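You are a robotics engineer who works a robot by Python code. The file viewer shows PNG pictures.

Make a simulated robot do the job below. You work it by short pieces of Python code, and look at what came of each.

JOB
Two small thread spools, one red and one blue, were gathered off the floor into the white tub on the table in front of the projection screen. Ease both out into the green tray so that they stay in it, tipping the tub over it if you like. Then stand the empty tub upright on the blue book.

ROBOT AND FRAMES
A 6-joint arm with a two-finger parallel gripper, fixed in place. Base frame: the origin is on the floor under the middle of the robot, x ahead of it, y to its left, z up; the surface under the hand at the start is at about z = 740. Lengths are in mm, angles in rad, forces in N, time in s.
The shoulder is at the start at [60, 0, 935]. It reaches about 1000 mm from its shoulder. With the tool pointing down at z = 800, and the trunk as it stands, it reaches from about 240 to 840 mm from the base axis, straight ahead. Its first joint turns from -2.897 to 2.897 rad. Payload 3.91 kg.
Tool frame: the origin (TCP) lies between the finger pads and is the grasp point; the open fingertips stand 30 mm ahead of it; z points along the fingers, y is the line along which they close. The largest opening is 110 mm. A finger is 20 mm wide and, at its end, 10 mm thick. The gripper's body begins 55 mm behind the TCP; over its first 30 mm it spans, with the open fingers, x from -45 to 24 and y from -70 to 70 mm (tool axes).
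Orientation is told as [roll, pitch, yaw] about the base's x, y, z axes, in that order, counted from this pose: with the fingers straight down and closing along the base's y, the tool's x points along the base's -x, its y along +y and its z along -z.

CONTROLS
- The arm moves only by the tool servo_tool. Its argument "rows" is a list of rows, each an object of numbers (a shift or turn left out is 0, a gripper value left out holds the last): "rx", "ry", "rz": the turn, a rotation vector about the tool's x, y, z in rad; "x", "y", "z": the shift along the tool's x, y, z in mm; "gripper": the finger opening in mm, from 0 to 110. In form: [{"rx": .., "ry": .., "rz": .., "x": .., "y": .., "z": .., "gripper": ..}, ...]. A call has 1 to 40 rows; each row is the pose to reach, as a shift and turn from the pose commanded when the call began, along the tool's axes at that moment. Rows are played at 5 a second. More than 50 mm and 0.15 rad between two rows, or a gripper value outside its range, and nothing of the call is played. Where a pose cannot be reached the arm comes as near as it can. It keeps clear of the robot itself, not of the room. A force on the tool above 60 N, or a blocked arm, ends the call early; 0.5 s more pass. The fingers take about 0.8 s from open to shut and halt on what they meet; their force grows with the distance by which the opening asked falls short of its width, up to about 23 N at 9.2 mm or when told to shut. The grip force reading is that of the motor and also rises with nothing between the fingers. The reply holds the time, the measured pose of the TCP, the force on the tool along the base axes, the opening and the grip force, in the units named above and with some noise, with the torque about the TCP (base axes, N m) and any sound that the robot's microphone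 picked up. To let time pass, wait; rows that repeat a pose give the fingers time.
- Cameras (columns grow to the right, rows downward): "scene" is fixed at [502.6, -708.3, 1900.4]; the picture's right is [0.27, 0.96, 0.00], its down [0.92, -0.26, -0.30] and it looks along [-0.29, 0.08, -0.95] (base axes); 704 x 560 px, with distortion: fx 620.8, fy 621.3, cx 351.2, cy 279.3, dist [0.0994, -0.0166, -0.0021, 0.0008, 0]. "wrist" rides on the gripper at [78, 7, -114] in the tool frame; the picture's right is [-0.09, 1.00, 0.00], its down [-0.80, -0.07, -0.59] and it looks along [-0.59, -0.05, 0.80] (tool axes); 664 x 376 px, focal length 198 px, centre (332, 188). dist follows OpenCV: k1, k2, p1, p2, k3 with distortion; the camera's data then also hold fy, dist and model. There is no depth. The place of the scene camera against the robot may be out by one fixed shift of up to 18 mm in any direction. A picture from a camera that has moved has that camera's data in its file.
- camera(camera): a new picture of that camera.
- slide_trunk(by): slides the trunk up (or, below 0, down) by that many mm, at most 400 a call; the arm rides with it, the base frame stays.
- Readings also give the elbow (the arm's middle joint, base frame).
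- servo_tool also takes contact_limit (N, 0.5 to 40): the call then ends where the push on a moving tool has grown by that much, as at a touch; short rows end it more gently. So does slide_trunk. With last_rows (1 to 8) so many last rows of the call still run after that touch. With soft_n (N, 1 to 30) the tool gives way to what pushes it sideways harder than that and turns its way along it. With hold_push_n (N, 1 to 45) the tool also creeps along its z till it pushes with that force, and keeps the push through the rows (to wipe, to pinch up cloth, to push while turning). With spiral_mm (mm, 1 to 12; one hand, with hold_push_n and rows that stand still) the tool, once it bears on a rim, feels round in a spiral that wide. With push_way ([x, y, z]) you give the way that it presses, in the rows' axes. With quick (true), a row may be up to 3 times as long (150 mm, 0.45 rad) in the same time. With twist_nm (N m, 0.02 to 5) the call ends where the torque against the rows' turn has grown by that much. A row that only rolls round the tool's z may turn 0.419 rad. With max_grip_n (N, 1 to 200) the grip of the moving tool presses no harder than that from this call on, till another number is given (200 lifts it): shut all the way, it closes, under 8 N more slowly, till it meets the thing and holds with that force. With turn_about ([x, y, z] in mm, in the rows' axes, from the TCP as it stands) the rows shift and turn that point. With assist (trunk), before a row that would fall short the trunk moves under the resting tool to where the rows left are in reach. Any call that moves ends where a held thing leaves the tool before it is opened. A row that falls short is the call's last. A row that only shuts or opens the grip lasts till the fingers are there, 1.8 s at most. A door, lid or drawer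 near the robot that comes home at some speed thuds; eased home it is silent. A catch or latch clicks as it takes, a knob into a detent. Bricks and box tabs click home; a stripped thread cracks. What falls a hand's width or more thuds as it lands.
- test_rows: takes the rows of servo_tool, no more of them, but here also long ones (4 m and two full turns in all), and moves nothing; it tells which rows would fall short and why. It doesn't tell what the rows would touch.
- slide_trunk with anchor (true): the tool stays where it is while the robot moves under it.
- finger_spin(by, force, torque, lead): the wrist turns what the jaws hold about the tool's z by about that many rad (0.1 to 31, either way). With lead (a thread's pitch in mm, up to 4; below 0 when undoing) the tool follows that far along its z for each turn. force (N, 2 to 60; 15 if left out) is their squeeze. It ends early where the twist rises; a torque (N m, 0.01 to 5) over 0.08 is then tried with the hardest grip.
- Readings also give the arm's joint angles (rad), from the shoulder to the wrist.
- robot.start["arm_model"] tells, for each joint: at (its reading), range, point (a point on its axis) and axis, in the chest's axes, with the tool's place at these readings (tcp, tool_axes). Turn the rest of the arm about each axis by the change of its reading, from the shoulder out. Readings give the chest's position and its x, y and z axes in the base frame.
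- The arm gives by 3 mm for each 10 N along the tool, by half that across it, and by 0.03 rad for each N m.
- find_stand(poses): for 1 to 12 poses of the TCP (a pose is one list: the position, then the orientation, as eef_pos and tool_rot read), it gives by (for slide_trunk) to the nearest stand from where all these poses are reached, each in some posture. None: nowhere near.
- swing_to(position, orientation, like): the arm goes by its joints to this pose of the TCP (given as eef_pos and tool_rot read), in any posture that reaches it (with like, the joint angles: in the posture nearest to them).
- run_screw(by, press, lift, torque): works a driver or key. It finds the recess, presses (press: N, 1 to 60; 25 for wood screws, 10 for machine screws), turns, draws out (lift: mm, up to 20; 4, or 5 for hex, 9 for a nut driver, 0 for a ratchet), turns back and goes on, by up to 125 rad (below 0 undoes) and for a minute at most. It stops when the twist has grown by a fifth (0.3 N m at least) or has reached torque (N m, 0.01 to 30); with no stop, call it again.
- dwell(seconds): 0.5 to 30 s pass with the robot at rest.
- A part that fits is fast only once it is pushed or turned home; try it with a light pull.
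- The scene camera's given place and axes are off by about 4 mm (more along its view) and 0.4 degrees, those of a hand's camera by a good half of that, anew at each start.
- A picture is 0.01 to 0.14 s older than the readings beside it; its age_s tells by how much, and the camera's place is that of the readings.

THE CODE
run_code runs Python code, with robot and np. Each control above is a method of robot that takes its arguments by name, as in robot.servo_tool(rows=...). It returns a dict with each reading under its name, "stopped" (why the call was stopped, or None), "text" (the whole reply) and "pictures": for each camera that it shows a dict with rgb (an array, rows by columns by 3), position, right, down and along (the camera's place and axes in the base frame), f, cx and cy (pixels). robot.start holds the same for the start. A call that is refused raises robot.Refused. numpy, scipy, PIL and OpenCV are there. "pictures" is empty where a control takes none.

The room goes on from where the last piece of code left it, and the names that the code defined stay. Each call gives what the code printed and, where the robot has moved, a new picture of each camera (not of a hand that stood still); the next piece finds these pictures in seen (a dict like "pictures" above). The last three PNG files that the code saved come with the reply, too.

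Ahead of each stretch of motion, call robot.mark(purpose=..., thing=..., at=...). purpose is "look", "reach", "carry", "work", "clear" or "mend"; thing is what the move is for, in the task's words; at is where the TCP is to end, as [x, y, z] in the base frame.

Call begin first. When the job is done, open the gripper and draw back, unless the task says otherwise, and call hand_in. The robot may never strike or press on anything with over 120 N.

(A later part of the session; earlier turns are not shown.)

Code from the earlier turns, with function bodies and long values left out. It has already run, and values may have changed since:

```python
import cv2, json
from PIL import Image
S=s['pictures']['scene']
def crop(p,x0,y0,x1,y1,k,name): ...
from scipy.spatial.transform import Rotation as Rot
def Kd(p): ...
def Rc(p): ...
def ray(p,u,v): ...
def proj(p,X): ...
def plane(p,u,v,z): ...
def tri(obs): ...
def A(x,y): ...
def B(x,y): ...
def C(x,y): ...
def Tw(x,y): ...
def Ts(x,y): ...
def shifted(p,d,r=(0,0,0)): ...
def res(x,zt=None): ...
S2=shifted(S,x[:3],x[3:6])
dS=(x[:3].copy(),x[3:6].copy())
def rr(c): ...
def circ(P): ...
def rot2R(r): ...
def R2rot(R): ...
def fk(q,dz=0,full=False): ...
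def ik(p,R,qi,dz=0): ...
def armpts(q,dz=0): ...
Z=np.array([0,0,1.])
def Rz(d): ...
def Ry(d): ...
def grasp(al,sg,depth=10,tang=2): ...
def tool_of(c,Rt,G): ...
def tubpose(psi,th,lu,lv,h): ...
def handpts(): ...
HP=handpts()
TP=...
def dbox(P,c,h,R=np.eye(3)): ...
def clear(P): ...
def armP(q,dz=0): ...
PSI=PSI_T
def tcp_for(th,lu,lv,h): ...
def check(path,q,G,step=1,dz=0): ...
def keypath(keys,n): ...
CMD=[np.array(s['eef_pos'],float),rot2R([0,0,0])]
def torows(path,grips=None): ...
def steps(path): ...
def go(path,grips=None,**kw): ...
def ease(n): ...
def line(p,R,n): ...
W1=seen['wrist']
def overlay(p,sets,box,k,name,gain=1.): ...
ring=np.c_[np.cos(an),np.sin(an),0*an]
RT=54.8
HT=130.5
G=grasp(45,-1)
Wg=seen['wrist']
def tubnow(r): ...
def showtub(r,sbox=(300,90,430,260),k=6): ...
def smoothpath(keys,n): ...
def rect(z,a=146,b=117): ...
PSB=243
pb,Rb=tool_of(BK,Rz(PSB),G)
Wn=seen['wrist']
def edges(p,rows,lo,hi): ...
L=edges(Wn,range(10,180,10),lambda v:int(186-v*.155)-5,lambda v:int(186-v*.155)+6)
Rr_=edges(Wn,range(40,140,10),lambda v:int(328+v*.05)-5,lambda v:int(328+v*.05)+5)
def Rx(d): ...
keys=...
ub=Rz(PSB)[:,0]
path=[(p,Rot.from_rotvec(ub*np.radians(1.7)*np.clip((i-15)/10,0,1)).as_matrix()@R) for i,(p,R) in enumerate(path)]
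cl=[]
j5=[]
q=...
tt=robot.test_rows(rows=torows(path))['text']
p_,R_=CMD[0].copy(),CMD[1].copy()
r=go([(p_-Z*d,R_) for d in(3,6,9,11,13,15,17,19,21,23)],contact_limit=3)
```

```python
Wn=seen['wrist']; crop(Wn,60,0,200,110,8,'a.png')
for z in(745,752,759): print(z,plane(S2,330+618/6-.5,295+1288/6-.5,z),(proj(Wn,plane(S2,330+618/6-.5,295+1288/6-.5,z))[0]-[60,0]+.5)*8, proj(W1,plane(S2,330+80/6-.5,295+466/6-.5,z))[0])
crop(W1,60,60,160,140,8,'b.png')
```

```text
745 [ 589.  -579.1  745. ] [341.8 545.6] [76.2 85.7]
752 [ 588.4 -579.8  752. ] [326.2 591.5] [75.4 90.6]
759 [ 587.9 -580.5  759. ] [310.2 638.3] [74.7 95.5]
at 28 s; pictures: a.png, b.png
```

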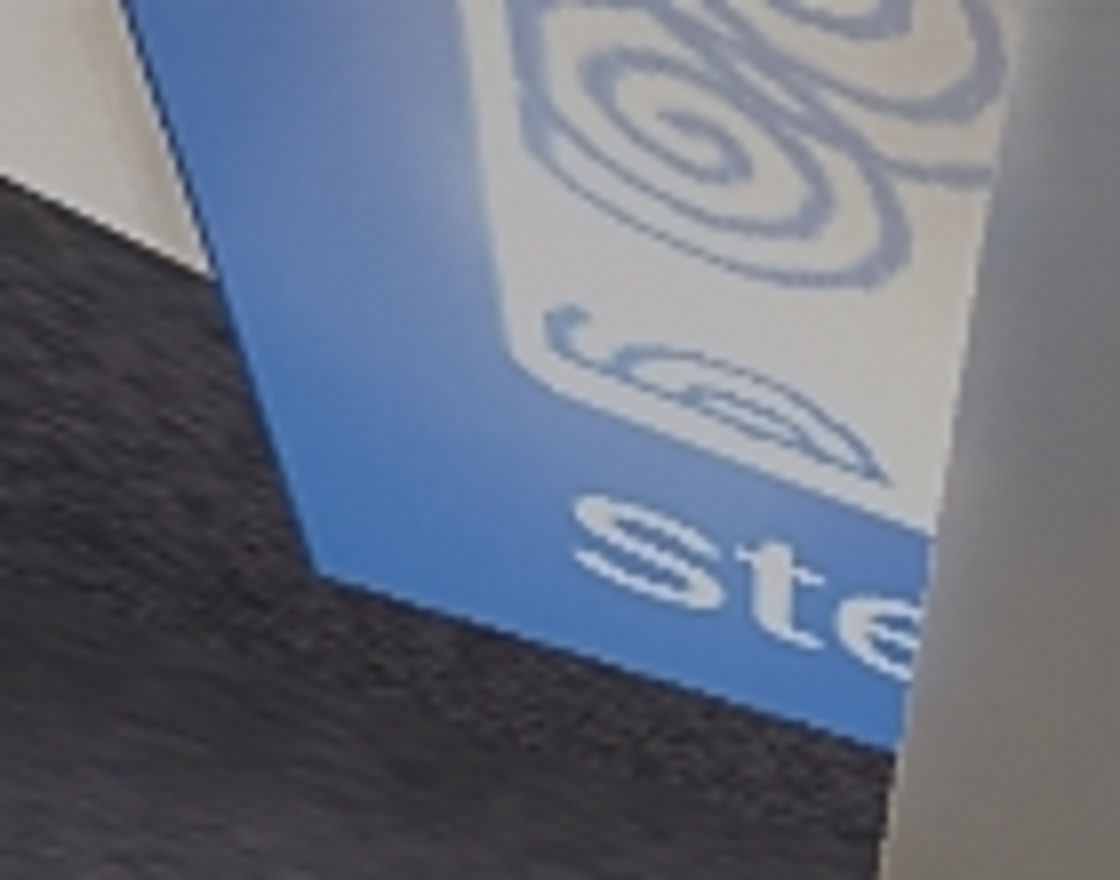

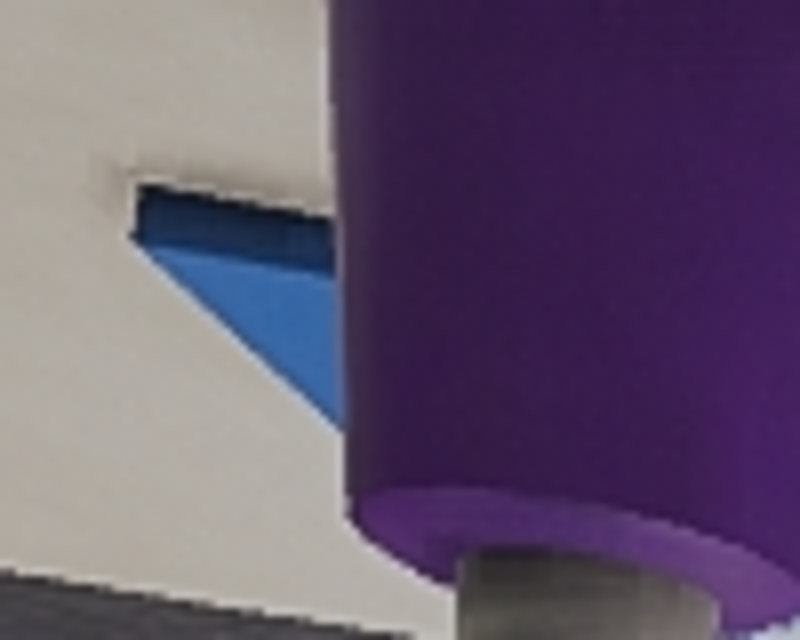

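```python
p_,R_=CMD[0].copy(),CMD[1].copy()
end=p_+[-22,10,125]
robot.mark(purpose='clear',thing='white tub',at=[float(v) for v in end])
r=go([(p_,R_)],[38])
ts=ease(9); path=[(p_+np.array([-22*max(0,(t-.4)/.6)**2,10*max(0,(t-.4)/.6)**2,125*t]),R_) for t in ts]
if r['finger_gap']>30 and not r['stopped']:
    r=go(path,[38,38,38,38,45,65,85,100,110])
```

```text
t: 29.1
eef_pos: [376.7, -502.2, 874.1]
tool_rot: [-0.045, -0.788, 1.129]
contact_force: [-0.2, 0.0, -0.4]
mean force: [-0.29, -0.29, 0.04]
torque: [0.0, 0.01, 0.04]
finger_gap: 38.1
gripper_force: 0.0
joint angles: [1.119, 1.035, 0.0, 0.792, 0.634, 1.787, -2.244]
elbow: [210.0, -309.1, 1198.5]
joints allow a turn about the tool's z of: [5.236, -0.698]
trunk travel left (down, up): [-350.0, 190.0]
chest position: [0.7, -2.0, 935.1]
chest axes: [[1.0, 0.0, -0.0005], [0.0, 1.0, 0.0022], [0.0005, -0.0022, 1.0]]
err [ 2.4 -2.   0.6] [ 1.8 -0.9  1. ]
t: 31.4
eef_pos: [354.7, -491.4, 999.9]
tool_rot: [-0.04, -0.783, 1.127]
contact_force: [-0.2, -0.3, -1.6]
torque: [0.04, -0.03, -0.02]
finger_gap: 109.7
gripper_force: 0.1
joint angles: [1.143, 0.873, 0.0, 0.738, 0.661, 1.976, -2.126]
elbow: [185.6, -268.1, 1249.8]
joints allow a turn about the tool's z of: [5.061, -0.873]
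trunk travel left (down, up): [-350.0, 190.0]
chest position: [0.6, -1.9, 935.1]
chest axes: [[1.0, 0.0, -0.0004], [0.0, 1.0, 0.0022], [0.0004, -0.0022, 1.0]]
err [ 2.4 -1.2  1.4] [-1.2  4.5  2.5]
at 31 s; pictures: scene, wrist
```

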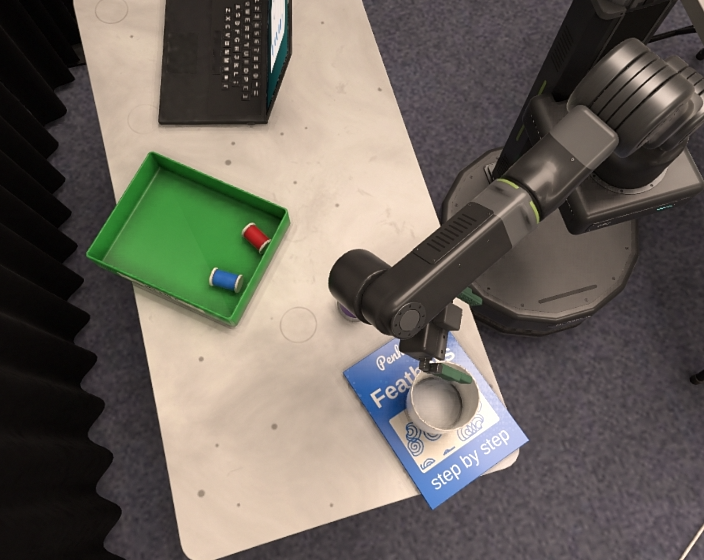

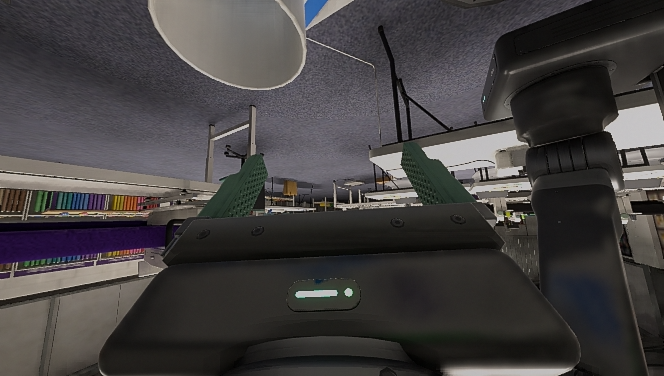

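```python
F=robot.camera(camera='scene')['pictures']['scene']; F2=shifted(F,*dS)
c=np.array([421,-523,751+HT])
overlay(F2,[(c+RT*ring,(255,0,0)),(c+52*ring-HT*Z,(0,0,255))],(320,270,540,520),4,'a.png')
crop(F,70,130,310,340,4,'b.png')
Image.fromarray(np.clip(np.abs(F['rgb'].astype(int)-S['rgb'])*2,0,255).astype(np.uint8)).save('c.png')
```

```text
at 31 s; pictures: a.png, b.png, c.png
```

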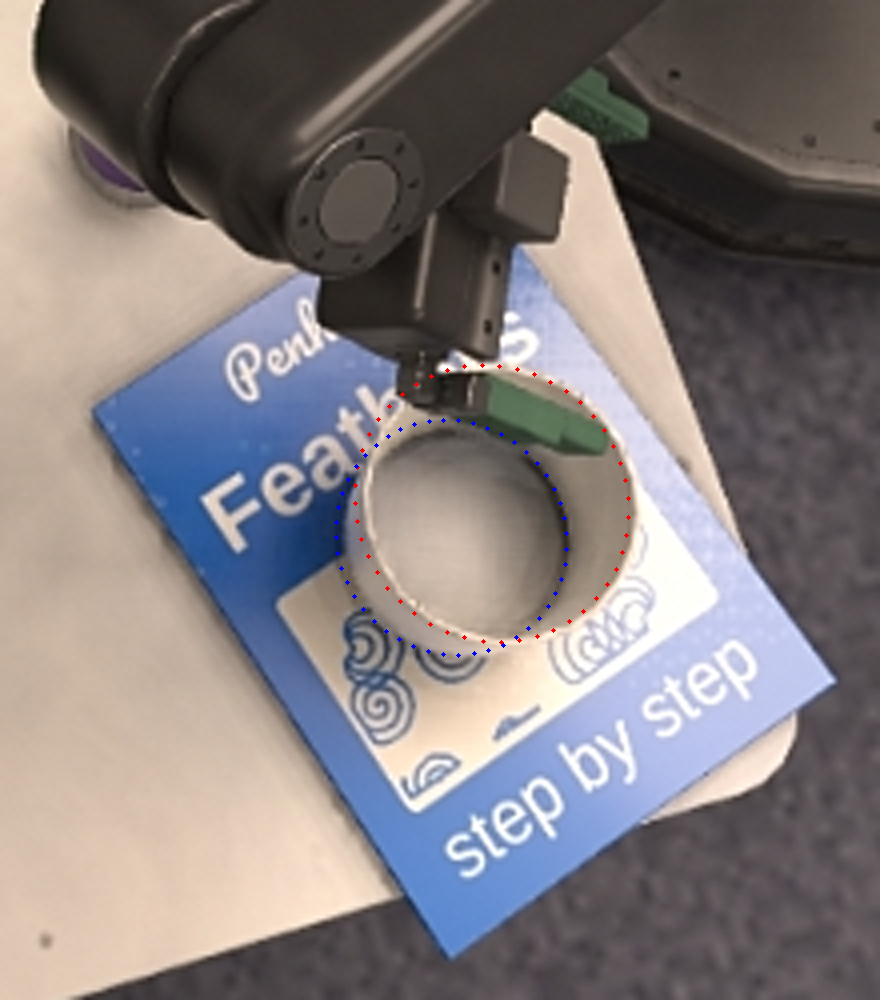

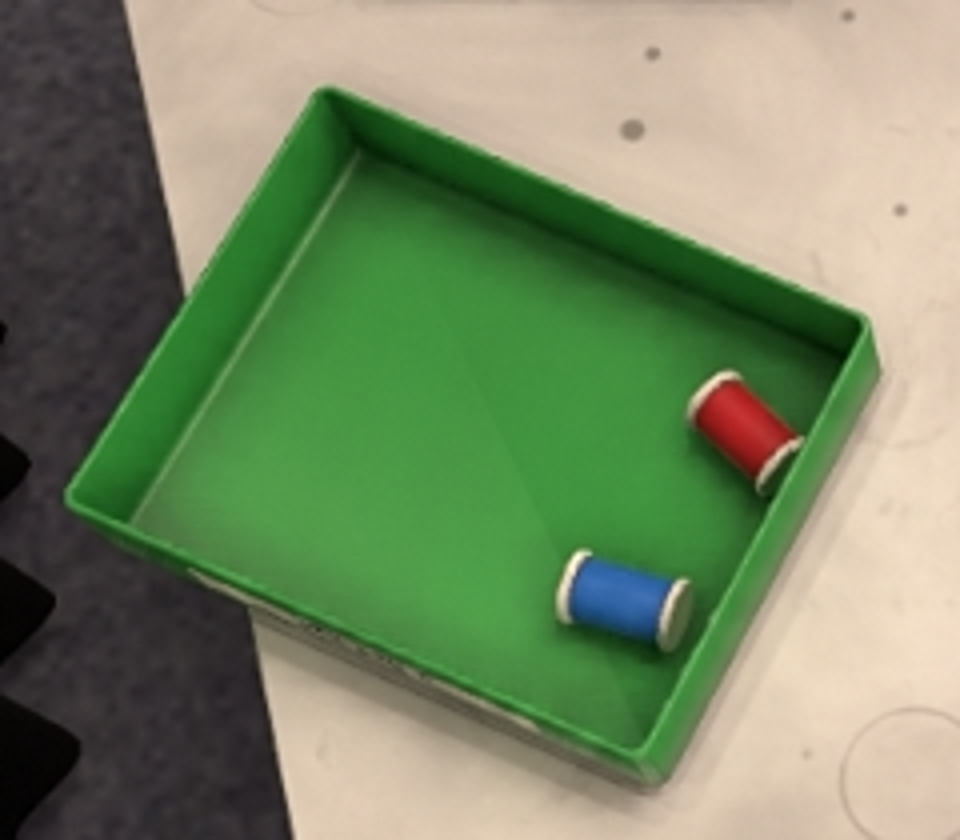

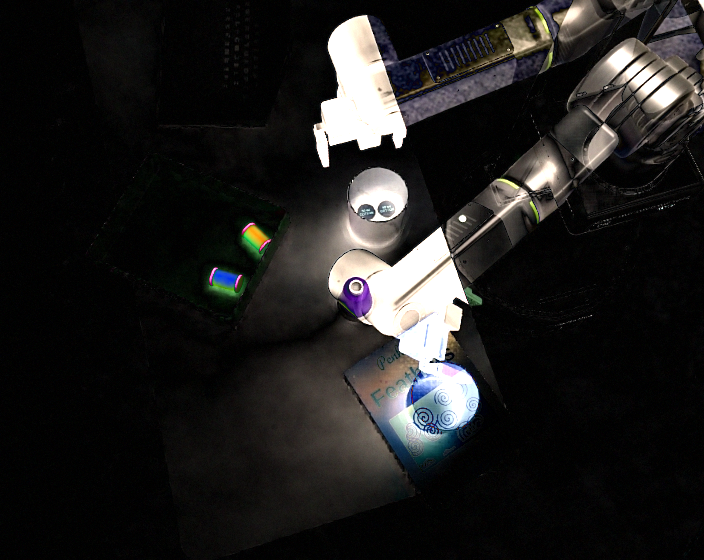

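Request:
hand_in()

```text
Handed in.
```

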